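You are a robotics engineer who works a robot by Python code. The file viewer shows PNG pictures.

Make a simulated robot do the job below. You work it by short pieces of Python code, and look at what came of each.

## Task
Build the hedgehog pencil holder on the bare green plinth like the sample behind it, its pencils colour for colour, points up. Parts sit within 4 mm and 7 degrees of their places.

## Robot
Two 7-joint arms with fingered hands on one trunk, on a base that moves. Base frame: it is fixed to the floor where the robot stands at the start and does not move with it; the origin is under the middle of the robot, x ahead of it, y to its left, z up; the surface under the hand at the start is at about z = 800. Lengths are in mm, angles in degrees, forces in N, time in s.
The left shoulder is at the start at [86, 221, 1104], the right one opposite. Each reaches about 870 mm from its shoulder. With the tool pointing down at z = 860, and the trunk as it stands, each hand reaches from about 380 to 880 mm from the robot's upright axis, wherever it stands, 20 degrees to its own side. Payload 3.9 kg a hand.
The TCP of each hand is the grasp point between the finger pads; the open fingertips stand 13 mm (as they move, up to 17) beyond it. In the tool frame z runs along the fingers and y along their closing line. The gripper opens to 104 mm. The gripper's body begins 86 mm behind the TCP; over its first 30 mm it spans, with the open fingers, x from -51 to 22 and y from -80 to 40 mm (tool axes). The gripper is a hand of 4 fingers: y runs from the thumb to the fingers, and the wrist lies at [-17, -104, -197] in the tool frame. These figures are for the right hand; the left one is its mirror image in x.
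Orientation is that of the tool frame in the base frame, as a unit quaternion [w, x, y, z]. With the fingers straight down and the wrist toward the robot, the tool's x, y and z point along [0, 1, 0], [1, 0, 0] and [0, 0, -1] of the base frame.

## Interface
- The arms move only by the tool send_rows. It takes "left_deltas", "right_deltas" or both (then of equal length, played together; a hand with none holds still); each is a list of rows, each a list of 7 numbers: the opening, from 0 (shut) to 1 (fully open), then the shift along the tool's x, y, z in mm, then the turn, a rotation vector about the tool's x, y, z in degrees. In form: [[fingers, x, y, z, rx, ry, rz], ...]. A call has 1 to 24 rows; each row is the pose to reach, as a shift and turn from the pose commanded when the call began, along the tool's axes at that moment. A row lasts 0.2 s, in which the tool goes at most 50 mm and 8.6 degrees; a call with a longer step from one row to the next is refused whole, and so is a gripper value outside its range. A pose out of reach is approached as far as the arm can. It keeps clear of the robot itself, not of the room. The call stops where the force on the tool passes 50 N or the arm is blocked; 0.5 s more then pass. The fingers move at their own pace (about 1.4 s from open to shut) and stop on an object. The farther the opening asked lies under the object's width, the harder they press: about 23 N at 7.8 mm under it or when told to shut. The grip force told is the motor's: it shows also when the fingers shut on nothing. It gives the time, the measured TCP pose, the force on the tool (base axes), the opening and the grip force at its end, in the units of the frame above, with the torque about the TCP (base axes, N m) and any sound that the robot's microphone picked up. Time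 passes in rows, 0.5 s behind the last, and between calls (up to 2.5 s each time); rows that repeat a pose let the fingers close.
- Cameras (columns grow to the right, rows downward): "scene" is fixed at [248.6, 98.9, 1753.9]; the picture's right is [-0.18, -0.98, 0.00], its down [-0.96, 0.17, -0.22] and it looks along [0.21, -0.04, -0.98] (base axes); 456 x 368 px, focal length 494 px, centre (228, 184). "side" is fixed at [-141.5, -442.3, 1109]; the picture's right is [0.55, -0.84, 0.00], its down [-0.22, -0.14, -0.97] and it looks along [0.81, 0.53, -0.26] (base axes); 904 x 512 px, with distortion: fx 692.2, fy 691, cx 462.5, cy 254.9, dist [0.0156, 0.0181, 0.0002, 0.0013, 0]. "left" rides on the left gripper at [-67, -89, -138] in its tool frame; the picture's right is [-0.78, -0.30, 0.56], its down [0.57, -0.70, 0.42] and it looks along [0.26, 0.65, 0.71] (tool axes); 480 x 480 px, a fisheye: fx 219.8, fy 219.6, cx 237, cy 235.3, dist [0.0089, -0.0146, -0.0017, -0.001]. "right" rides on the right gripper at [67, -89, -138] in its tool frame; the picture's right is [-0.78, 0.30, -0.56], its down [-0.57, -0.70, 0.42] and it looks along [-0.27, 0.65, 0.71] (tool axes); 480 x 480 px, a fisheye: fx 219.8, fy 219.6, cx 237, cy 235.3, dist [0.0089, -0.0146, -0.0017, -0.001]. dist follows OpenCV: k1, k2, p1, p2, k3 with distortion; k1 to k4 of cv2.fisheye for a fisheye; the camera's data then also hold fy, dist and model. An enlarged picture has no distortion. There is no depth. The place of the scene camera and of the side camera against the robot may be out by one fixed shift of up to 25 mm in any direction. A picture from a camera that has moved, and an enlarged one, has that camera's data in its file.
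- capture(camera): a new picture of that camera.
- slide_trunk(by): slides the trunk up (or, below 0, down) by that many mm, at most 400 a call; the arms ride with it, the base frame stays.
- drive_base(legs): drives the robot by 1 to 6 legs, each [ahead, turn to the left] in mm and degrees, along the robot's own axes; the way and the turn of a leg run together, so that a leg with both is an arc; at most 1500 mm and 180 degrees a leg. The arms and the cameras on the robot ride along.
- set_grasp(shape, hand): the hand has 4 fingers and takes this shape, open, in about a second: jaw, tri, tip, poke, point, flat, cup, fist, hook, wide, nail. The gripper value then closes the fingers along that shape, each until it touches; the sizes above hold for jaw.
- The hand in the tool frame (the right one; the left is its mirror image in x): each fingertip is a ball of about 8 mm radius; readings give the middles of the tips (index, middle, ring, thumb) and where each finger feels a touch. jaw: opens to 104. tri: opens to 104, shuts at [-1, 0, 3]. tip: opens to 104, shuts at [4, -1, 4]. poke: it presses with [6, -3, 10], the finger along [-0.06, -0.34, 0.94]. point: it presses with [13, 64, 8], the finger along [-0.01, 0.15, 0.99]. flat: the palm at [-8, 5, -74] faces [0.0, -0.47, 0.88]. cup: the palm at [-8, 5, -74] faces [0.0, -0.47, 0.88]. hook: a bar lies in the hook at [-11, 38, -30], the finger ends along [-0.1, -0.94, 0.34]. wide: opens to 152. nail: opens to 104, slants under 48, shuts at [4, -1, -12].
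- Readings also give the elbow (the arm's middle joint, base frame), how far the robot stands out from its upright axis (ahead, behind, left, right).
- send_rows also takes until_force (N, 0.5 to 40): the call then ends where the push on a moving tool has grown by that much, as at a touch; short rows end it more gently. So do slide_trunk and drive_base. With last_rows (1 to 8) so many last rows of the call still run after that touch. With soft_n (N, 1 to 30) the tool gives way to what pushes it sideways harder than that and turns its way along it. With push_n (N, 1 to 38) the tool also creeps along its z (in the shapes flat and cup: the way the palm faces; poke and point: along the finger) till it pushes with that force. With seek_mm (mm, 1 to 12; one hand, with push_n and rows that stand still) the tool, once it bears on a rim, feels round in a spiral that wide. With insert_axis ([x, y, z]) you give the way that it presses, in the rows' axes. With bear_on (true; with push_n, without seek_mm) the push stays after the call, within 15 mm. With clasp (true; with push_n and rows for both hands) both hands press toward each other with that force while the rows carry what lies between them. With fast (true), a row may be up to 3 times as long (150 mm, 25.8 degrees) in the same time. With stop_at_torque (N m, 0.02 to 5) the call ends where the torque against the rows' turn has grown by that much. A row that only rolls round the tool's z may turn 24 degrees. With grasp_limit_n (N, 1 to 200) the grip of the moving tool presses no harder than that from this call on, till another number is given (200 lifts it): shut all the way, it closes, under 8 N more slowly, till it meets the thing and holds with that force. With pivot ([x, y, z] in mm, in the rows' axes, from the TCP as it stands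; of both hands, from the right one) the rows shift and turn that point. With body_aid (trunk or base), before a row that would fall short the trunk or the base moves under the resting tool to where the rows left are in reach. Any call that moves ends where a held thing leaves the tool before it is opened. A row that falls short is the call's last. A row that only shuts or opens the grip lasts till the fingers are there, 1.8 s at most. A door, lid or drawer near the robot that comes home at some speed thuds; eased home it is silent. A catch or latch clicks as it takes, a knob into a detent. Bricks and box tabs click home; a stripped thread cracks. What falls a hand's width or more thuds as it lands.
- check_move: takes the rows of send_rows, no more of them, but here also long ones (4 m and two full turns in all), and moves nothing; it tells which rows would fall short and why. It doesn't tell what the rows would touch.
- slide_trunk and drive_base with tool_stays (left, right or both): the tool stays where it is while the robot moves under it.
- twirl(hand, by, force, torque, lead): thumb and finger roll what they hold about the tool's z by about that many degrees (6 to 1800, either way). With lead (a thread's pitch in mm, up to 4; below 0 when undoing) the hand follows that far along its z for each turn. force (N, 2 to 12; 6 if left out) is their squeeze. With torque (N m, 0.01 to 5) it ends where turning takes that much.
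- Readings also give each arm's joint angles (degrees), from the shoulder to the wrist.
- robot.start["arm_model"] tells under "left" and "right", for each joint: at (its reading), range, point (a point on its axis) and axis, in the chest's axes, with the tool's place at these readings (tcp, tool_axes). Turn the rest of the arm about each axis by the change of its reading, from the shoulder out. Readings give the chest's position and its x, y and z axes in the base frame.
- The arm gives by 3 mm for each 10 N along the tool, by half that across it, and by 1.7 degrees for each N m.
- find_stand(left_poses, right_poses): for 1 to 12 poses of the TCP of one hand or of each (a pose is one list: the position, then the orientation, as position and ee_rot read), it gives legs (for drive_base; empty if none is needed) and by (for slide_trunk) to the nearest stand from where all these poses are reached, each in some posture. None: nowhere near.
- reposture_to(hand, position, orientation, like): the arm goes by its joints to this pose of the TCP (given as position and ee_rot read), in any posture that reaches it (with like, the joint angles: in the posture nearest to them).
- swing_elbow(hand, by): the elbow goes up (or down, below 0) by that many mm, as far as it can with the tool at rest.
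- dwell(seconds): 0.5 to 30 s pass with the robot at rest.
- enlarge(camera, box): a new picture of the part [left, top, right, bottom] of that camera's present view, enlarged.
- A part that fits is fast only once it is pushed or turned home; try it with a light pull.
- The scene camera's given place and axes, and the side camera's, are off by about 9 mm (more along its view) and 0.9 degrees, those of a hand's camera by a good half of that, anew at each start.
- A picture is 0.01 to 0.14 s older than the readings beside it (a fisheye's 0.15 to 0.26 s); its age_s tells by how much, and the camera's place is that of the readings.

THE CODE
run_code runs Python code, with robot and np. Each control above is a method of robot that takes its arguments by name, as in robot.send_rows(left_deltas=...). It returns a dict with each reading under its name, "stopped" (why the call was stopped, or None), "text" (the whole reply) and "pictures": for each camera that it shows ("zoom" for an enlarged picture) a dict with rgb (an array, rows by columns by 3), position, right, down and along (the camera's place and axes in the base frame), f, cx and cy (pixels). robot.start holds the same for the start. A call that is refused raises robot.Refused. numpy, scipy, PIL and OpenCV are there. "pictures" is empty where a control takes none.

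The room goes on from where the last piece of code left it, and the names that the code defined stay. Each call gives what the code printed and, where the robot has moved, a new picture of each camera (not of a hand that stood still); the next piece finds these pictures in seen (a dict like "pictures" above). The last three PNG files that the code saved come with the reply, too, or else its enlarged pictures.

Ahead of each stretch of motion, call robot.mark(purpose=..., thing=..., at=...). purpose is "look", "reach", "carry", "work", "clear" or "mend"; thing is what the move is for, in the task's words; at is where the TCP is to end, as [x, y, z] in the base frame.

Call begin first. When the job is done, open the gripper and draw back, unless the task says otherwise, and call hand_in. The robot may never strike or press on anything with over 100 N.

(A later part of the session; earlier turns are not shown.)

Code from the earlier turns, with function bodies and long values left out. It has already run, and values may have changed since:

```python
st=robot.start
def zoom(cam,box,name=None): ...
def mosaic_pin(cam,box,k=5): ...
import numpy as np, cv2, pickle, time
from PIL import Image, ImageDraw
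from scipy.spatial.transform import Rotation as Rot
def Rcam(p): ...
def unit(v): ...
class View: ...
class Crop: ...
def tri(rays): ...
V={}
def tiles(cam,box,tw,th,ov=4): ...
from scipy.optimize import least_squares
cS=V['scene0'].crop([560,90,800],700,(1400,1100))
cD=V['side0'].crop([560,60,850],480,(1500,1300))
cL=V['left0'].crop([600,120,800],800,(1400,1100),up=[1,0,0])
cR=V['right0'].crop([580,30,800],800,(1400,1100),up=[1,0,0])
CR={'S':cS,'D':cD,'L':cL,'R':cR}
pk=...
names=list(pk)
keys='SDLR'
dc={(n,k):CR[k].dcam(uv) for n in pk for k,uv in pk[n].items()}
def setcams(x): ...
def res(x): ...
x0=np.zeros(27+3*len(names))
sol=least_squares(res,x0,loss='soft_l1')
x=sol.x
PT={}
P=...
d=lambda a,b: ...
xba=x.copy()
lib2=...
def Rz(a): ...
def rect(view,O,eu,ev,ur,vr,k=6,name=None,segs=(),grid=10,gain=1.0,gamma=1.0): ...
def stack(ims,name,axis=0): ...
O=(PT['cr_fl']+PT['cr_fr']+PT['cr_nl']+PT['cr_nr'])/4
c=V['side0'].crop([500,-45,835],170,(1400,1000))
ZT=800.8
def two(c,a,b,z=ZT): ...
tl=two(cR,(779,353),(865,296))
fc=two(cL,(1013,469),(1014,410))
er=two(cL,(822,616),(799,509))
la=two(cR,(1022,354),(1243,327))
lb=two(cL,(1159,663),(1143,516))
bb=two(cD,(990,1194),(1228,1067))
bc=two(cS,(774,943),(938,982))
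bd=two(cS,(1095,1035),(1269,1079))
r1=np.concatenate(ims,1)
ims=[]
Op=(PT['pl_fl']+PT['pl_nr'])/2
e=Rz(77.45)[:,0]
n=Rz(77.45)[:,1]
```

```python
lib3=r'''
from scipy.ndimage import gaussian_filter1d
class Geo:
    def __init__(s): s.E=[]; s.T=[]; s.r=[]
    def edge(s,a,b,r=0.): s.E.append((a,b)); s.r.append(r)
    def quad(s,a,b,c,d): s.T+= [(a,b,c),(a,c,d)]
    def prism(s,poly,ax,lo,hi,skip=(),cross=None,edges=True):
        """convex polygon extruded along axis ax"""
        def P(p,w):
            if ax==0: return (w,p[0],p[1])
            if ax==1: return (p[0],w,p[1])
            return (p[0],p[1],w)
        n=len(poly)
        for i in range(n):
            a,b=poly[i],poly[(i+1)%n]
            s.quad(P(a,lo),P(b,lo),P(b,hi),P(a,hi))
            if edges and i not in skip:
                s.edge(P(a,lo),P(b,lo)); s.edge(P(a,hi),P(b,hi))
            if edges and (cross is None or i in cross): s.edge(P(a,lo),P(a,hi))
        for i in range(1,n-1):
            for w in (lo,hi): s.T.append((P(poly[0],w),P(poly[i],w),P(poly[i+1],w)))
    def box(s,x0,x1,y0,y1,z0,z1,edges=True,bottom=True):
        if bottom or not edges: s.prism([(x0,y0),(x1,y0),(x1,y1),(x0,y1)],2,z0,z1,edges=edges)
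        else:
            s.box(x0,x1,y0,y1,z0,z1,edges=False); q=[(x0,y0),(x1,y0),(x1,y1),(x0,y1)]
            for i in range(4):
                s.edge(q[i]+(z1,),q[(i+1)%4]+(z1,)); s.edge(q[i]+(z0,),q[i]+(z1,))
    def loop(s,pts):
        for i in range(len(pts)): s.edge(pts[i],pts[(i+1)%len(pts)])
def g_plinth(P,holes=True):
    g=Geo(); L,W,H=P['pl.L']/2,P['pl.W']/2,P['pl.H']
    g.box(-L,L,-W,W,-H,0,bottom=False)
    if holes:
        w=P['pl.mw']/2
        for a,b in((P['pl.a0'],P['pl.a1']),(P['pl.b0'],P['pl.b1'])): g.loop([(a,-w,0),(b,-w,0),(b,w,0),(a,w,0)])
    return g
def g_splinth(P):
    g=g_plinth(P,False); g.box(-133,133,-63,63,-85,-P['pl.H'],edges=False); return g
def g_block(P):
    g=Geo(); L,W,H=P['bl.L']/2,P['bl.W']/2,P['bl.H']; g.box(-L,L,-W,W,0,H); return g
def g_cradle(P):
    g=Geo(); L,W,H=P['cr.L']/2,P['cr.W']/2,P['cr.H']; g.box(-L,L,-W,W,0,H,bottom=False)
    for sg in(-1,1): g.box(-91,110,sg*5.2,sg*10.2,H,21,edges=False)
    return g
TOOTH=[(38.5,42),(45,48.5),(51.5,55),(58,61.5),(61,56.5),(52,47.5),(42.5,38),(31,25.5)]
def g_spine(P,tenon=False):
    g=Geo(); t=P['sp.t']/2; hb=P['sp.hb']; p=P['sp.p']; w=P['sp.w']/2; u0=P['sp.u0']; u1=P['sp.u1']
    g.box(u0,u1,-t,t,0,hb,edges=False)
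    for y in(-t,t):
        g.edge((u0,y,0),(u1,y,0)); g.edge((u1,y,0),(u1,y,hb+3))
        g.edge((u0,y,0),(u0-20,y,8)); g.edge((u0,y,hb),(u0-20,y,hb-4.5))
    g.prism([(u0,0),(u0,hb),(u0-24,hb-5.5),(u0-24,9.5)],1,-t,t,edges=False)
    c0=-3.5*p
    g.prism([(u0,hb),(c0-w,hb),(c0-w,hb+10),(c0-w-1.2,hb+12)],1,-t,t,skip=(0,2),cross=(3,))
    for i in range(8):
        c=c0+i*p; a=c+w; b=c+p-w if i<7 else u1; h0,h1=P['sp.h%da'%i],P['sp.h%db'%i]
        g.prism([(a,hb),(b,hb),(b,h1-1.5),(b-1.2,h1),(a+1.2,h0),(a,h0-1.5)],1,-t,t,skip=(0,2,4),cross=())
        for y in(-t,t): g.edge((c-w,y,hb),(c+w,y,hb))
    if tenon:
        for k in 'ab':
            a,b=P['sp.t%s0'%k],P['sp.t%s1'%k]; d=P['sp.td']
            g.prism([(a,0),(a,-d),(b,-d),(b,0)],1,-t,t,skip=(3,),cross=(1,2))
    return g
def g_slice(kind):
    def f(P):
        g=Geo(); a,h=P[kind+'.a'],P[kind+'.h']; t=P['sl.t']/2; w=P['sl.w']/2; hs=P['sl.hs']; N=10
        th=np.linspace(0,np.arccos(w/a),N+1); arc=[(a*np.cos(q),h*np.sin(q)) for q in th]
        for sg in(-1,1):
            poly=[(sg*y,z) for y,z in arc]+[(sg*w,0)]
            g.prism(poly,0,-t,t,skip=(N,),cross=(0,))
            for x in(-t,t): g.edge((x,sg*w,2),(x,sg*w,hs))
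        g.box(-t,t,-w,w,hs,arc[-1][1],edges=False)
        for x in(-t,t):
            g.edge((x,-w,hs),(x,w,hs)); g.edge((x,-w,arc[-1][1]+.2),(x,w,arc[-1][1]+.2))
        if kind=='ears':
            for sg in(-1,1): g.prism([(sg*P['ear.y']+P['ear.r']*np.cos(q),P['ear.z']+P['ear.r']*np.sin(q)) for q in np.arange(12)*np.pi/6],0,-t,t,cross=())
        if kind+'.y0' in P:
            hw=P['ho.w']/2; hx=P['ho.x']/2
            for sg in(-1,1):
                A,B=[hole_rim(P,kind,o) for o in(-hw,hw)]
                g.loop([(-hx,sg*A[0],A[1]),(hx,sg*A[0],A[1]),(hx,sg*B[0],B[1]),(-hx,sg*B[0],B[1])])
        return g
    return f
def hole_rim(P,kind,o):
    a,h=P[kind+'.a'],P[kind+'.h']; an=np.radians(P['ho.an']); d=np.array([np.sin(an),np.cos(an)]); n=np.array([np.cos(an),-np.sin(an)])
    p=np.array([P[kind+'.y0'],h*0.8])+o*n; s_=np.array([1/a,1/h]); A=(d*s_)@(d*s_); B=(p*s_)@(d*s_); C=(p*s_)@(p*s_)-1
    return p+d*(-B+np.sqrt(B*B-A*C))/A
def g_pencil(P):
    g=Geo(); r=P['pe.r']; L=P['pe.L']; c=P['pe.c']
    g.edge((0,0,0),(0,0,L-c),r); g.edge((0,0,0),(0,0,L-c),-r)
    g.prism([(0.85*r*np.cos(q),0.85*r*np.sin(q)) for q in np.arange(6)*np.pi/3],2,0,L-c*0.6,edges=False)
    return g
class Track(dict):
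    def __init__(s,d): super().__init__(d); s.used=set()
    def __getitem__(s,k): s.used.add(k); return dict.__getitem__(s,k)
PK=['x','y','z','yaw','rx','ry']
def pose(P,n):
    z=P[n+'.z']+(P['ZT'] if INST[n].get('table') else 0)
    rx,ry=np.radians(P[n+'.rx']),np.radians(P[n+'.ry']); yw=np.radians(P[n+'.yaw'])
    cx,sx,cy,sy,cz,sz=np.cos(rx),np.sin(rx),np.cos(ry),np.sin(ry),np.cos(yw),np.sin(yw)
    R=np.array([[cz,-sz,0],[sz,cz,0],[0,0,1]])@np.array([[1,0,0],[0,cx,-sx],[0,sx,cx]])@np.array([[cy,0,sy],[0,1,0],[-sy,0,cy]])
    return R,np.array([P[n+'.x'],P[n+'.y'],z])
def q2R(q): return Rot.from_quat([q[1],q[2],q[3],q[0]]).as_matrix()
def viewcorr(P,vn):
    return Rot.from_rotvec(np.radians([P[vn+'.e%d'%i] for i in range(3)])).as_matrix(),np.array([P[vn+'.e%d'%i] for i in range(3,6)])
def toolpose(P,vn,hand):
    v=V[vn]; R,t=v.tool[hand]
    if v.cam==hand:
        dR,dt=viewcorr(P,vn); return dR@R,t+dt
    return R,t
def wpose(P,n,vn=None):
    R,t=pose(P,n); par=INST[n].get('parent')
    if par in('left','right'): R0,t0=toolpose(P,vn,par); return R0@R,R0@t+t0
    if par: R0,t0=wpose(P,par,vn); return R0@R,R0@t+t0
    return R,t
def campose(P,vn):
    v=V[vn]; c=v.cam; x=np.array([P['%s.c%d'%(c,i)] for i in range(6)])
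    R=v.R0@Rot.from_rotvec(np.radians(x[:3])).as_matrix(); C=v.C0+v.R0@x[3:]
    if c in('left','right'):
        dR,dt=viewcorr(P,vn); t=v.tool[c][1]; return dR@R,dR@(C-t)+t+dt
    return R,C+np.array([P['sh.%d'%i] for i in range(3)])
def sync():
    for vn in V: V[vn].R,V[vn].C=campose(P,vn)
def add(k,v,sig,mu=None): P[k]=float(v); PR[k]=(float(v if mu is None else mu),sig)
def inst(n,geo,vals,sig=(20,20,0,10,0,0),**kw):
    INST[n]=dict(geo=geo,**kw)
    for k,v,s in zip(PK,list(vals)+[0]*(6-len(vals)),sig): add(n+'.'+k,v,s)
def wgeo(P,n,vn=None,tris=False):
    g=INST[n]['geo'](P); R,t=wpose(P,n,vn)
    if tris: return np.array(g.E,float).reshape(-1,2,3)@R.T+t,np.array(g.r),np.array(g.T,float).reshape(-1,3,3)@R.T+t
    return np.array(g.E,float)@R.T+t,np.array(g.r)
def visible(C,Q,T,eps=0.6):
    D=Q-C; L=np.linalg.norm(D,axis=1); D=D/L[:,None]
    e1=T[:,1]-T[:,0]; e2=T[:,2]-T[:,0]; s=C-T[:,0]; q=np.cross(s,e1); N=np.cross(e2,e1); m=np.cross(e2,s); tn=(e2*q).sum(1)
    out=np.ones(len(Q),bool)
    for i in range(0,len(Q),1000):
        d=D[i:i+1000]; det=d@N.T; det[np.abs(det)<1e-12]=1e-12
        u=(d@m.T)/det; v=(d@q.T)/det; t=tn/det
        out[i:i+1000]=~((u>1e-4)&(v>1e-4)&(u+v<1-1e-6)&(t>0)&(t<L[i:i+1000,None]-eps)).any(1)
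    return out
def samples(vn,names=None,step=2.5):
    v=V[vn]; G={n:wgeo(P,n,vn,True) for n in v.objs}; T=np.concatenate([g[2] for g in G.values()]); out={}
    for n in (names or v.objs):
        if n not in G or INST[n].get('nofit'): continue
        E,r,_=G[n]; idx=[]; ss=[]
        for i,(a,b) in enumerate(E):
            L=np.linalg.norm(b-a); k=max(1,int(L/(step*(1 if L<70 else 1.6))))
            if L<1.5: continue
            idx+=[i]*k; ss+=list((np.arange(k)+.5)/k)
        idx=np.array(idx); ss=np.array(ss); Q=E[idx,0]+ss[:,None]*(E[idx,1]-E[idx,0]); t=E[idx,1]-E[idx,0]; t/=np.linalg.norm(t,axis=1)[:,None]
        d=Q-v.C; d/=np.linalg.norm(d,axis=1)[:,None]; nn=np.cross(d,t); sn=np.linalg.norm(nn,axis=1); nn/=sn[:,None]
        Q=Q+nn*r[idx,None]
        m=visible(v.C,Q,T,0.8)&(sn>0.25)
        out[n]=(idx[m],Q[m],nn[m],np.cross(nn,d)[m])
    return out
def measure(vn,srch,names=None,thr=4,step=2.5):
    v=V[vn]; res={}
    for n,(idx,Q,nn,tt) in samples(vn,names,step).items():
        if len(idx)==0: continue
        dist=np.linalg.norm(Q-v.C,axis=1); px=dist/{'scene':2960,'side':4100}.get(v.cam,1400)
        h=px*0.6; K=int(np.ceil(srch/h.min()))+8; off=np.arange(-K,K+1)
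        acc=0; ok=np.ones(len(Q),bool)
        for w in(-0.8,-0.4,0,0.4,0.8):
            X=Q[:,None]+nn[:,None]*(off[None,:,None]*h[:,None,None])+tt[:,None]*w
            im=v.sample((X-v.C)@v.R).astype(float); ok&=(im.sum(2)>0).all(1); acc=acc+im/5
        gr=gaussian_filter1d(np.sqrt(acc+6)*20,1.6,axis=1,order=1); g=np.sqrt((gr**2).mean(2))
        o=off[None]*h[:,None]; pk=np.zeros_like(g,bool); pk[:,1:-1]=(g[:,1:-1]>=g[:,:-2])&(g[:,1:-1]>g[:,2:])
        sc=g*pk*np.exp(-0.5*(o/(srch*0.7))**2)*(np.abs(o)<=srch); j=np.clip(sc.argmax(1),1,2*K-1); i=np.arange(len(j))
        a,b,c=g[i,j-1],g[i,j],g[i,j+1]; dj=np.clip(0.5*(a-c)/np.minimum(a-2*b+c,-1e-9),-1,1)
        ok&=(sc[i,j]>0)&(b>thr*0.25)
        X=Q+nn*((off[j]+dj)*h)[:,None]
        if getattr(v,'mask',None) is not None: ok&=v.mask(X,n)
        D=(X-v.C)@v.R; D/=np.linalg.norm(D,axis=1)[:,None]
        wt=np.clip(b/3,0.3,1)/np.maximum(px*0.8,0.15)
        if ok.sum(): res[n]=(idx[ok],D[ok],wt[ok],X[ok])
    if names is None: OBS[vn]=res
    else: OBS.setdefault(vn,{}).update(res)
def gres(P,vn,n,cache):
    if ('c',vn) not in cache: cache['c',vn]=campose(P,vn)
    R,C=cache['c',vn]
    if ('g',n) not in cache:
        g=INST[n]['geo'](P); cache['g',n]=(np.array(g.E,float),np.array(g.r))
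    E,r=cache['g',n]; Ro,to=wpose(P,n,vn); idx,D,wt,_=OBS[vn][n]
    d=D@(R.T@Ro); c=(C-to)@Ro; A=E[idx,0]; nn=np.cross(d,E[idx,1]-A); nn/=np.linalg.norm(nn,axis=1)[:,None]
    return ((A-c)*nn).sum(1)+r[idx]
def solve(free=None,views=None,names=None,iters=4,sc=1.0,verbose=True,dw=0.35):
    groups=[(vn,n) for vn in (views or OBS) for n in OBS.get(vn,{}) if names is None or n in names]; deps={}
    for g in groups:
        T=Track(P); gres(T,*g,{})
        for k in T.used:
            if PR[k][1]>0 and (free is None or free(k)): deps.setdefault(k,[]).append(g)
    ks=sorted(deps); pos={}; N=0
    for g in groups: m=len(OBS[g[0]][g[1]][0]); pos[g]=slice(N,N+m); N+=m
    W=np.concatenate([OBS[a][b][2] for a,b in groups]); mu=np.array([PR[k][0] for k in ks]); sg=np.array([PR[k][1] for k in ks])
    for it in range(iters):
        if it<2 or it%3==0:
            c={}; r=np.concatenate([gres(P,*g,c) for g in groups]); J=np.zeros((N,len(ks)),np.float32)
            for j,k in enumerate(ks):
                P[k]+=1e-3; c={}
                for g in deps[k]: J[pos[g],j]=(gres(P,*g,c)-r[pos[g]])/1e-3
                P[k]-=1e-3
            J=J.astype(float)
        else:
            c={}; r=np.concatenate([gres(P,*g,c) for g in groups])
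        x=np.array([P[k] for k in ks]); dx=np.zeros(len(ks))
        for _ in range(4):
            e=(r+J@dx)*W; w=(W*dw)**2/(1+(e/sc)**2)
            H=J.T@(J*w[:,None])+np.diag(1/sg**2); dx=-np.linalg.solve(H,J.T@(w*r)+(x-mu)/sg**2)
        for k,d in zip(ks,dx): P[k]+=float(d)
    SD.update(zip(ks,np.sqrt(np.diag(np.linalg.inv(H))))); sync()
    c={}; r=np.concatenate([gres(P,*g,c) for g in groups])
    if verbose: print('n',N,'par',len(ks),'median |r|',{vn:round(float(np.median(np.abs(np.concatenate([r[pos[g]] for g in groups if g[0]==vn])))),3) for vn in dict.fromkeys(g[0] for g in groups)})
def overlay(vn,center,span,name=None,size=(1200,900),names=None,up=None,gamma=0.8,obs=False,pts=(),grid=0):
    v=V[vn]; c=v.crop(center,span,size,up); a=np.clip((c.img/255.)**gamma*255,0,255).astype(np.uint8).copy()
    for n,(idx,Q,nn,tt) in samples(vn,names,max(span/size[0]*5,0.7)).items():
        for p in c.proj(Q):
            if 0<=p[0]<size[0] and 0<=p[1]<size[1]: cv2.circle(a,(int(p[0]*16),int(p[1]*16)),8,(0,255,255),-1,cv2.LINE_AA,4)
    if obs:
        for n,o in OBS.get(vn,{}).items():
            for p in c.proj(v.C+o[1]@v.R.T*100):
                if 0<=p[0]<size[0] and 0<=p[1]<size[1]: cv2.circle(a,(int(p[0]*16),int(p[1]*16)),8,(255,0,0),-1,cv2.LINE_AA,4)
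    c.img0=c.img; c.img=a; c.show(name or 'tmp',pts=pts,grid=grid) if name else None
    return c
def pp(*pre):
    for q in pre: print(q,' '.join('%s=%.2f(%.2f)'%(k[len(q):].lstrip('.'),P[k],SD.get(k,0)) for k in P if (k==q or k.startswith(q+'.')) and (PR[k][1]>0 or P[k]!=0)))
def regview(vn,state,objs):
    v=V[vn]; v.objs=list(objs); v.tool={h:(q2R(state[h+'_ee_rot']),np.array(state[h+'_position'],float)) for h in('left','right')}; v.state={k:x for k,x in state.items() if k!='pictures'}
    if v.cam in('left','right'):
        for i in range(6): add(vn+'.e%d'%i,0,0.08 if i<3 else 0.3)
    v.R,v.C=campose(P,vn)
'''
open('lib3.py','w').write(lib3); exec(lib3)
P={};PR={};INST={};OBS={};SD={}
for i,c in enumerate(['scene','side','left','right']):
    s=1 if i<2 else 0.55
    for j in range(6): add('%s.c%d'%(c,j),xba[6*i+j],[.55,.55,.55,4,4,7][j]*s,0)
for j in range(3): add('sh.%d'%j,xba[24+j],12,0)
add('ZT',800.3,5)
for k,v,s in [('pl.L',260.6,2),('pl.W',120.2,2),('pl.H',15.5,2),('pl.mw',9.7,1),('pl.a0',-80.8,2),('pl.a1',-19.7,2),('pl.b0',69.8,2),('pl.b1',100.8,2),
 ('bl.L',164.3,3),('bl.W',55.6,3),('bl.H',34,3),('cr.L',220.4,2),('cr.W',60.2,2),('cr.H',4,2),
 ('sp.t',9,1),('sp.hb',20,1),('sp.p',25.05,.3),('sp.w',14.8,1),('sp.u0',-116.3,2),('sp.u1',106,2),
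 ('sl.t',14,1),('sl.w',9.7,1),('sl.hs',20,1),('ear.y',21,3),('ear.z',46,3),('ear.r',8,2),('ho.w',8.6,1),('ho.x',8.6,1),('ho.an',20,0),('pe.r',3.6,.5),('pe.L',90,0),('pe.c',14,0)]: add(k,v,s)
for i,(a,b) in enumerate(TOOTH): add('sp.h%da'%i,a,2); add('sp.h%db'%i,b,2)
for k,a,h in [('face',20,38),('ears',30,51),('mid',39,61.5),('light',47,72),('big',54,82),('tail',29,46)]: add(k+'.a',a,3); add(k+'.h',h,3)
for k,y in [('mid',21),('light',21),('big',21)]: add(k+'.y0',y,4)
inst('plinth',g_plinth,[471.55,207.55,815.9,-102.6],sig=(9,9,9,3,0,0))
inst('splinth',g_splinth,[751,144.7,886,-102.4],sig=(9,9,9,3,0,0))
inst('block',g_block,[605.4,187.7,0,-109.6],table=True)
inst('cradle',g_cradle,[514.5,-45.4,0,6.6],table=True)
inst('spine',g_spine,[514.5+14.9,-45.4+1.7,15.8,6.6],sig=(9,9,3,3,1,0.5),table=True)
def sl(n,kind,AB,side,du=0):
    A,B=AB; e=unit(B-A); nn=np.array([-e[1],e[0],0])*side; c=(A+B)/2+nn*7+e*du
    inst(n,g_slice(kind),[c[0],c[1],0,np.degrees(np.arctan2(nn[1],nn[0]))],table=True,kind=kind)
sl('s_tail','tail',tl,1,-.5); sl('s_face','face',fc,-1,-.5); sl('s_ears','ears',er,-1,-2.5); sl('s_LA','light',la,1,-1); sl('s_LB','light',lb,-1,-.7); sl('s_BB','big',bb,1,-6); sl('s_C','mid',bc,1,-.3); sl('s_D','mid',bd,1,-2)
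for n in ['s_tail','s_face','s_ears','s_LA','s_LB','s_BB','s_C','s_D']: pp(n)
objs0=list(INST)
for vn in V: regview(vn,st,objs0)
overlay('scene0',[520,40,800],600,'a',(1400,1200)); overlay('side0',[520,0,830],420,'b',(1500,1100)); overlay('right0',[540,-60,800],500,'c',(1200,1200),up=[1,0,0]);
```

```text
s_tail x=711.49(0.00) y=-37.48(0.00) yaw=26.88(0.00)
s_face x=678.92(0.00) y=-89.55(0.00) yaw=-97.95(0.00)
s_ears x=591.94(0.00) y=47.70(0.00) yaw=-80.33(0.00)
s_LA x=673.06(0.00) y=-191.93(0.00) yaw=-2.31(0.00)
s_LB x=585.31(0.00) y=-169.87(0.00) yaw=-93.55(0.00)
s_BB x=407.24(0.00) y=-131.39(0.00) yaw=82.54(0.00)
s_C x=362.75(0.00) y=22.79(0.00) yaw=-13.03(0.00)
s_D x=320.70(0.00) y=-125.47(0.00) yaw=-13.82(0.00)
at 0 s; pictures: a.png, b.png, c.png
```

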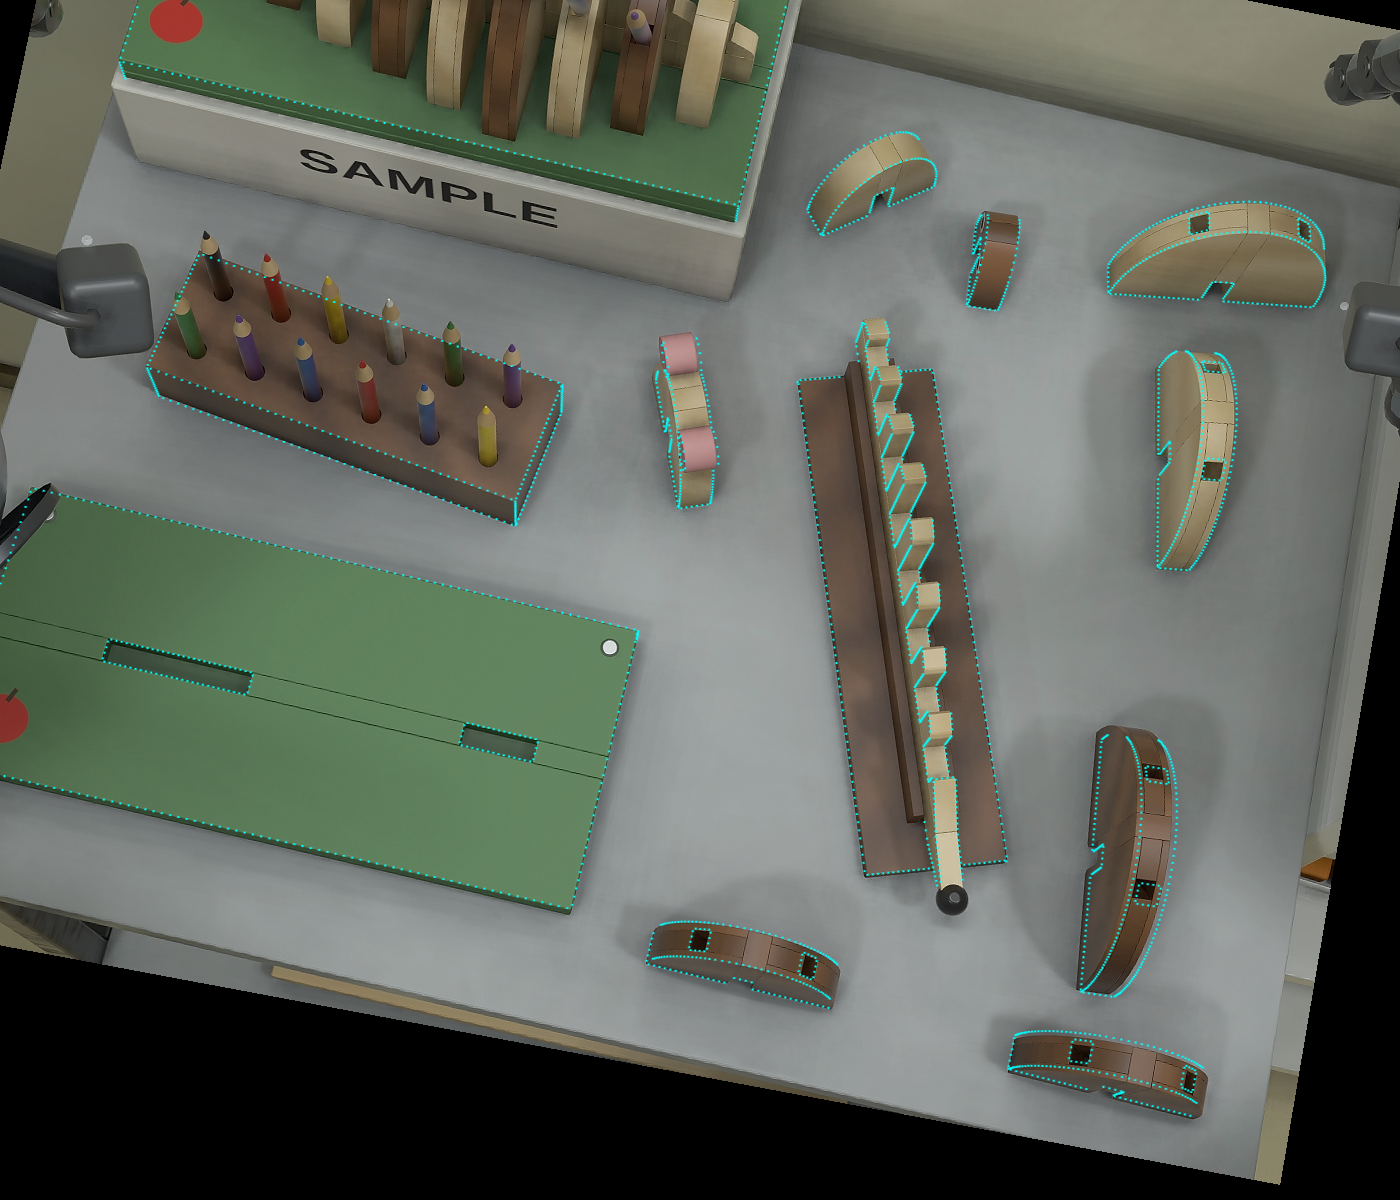

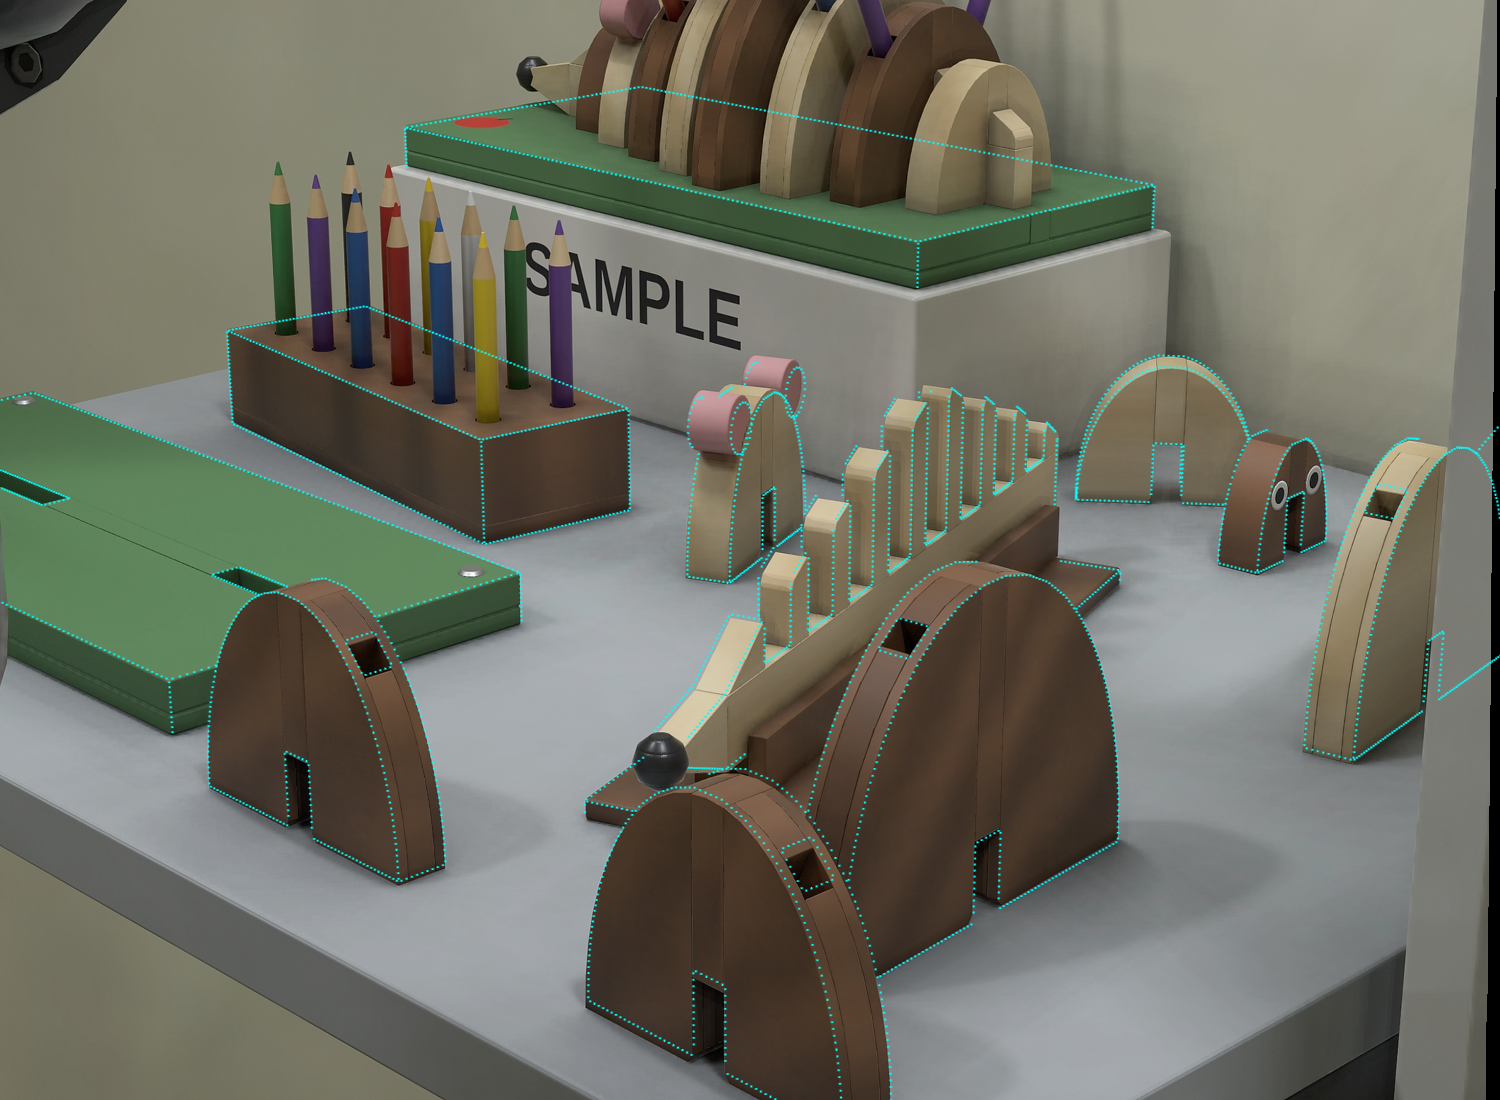

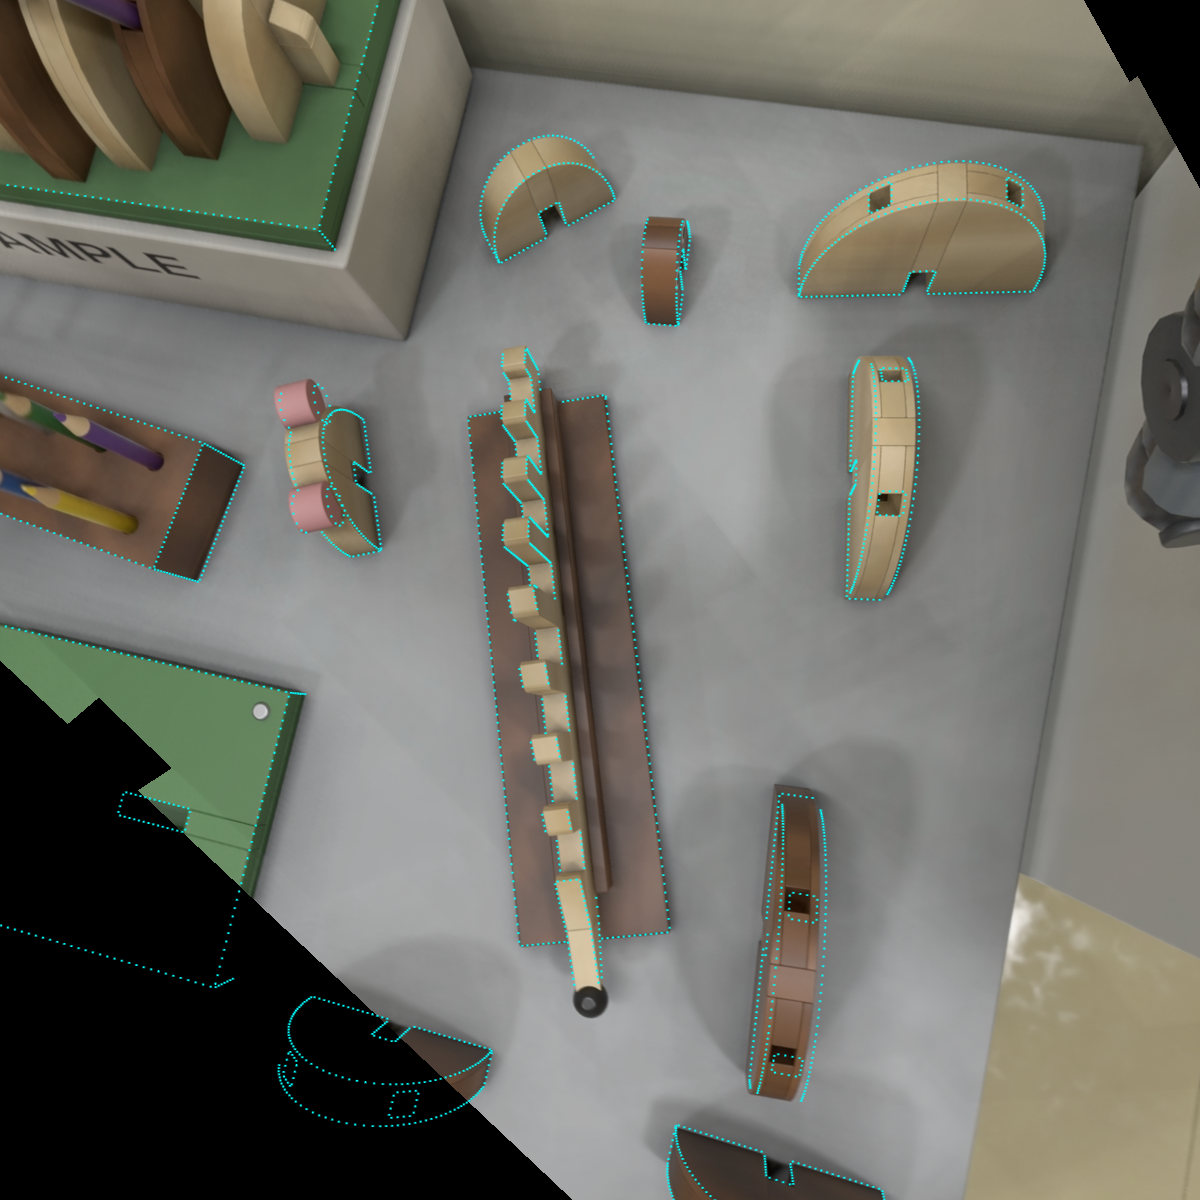

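```python
V['scene0'].tiles+=tiles('scene',[304,0,456,240],152,122)+tiles('scene',[0,0,456,368],228,184,0)
V['side0'].tiles+=tiles('side',[604,0,904,512],300,170)
V['right0'].tiles+=tiles('right',[150,230,420,470],120,120,8)
V['scene0'].crop([520,-280,950],600,(1000,1000)).show('a')
V['side0'].crop([520,-280,950],500,(1100,1000)).show('b')
V['right0'].crop([520,-280,1000],700,(1100,1000),up=[1,0,0]).show('c')
```

```text
at 0 s; pictures: a.png, b.png, c.png
```

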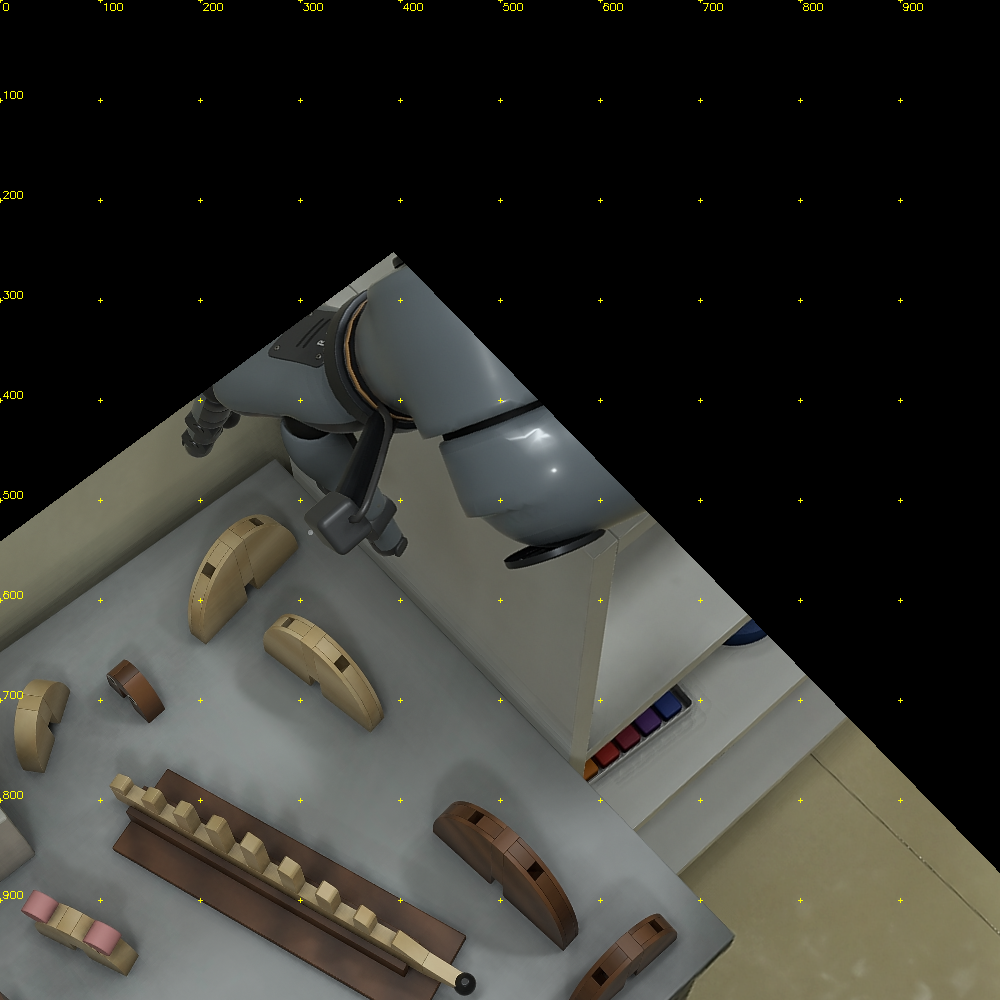

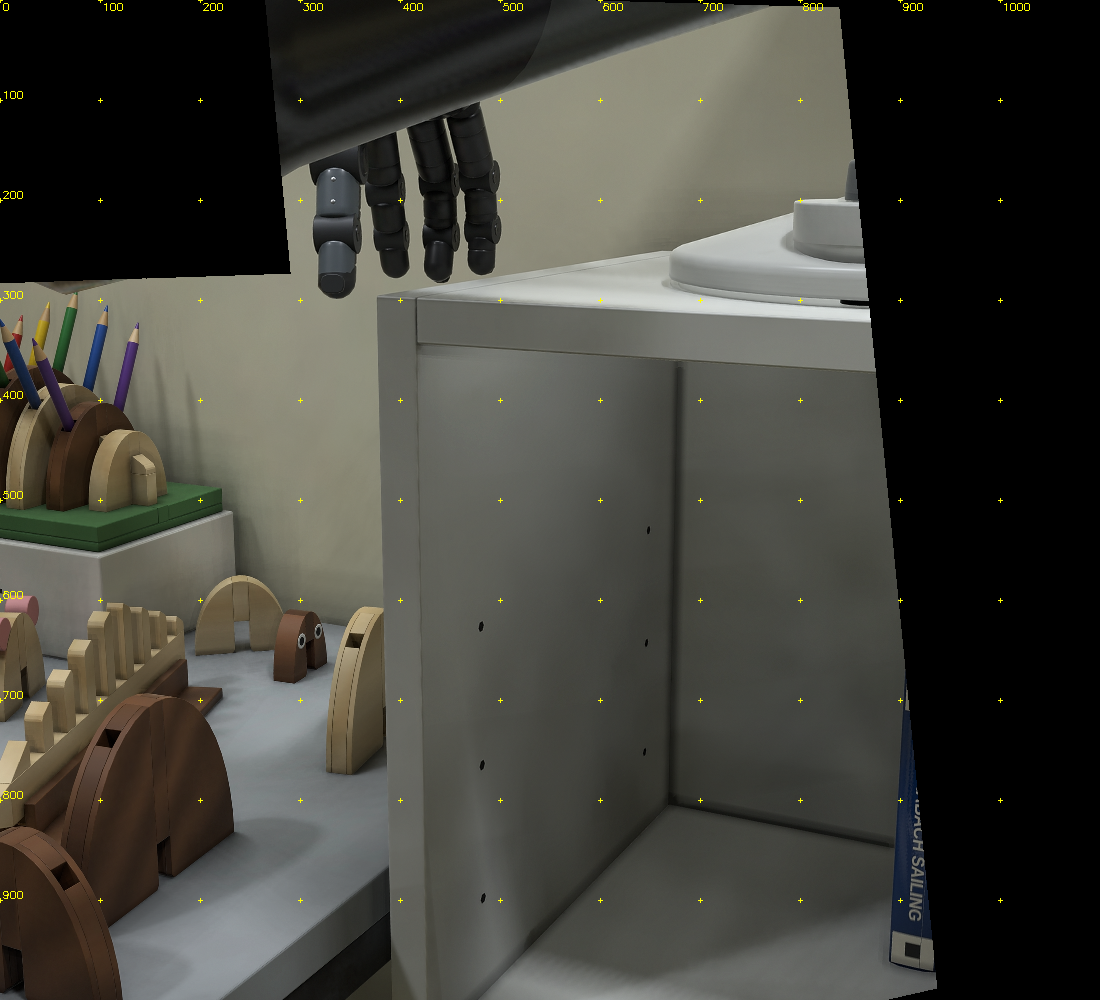

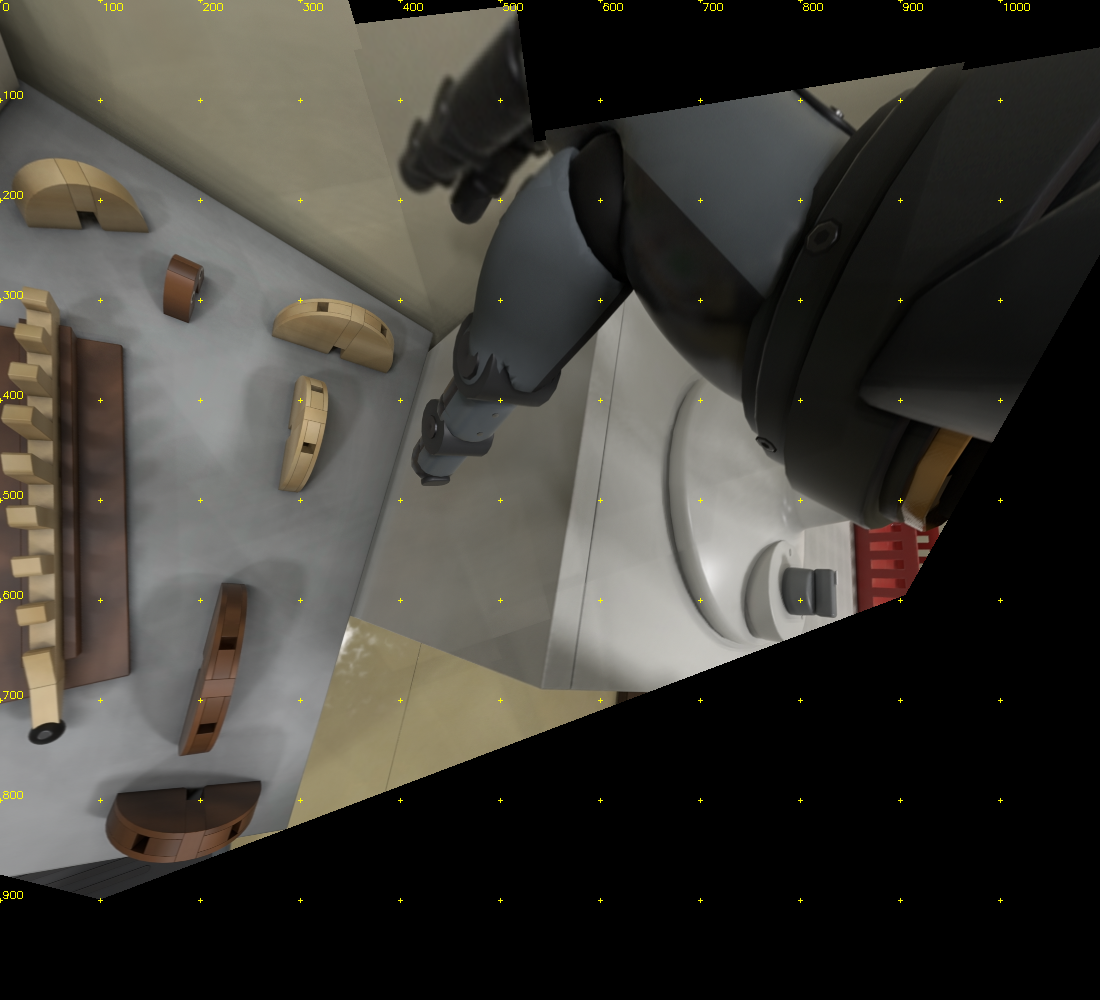

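```python
a=V['scene0'].crop([520,-280,950],600,(1000,1000)); b=V['side0'].crop([520,-280,950],500,(1100,1000)); c=V['right0'].crop([520,-280,1000],700,(1100,1000),up=[1,0,0])
SHC,e=tri([(a.v.C,a.ray((608,528))),(b.v.C,b.ray((377,297))),(c.v.C,c.ray((541,689)))]); print(SHC,e)
print('edge',c.onz((600,330),SHC[2]),b.onz((660,252),SHC[2]),'front',b.onz((860,325),SHC[2]))
print('stem',tri([(b.v.C,b.ray((865,198))),(c.v.C,c.ray((795,590)))]))
print('base',c.onz((668,480),SHC[2]+5),c.onz((740,645),SHC[2]+5))
print('table corners',c.onz((432,332),800),c.onz((287,830),800),a.onz((735,935),800),a.onz((275,460),800))
Image.fromarray(cv2.resize(st['pictures']['right']['rgb'],None,fx=2.5,fy=2.5,interpolation=cv2.INTER_CUBIC)).save('a.png')
def g_shelf(P):
    g=Geo(); g.box(0,300,-600,0,-1000,0,edges=False); return g
inst('shelf',g_shelf,list(SHC)+[-12.5],sig=(0,)*6,nofit=True)
inst('x_spine',g_spine,[13,0,0,0],sig=(5,1,0.5,0.5,0,0),parent='splinth')
for i,k in enumerate(['face','ears','mid','light','big','light','mid','tail']):
    inst('x_s%d'%i,g_slice(k),[(i-3.5)*25.05,0,0,0],sig=(1,1,0.5,1,0,0),parent='x_spine')
COL={}
for j,row in enumerate([['green','purple','blue','red','blue','yellow'],['black','red','yellow','white','green','purple']]):
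    for i,cn in enumerate(row):
        n='p%d%d'%(j,i); COL[n]=cn; inst(n,g_pencil,[(i-2.5)*26.05,(j-.5)*28.1,4.5,0],sig=(1,1,0,0,1.5,1.5),parent='block')
objs0=list(INST)
for vn in V: V[vn].objs=list(objs0)
overlay('left0',[740,140,920],330,'b',(1400,1000),up=[1,0,0]); overlay('side0',[680,150,900],280,'c',(1400,1000));
```

```text
[ 426.56 -237.96 1051.02] [10.954271028009224, 5.492601869938311, 5.898994177877878]
edge [ 610.16 -272.61 1051.02] [ 692.15 -301.68 1051.02] front [ 353.98 -419.38 1051.02]
stem (array([ 462.05, -416.84, 1089.65]), [2.3188134373339806, 2.3188134373335476])
base [ 530.81 -326.99 1056.02] [ 421.99 -410.41 1056.02]
table corners [ 725.44 -284.61  800.  ] [ 275.32 -185.47  800.  ] [ 275.31 -184.65  800.  ] [ 723.74 -285.1   800.  ]
at 0 s; pictures: a.png, b.png, c.png
```

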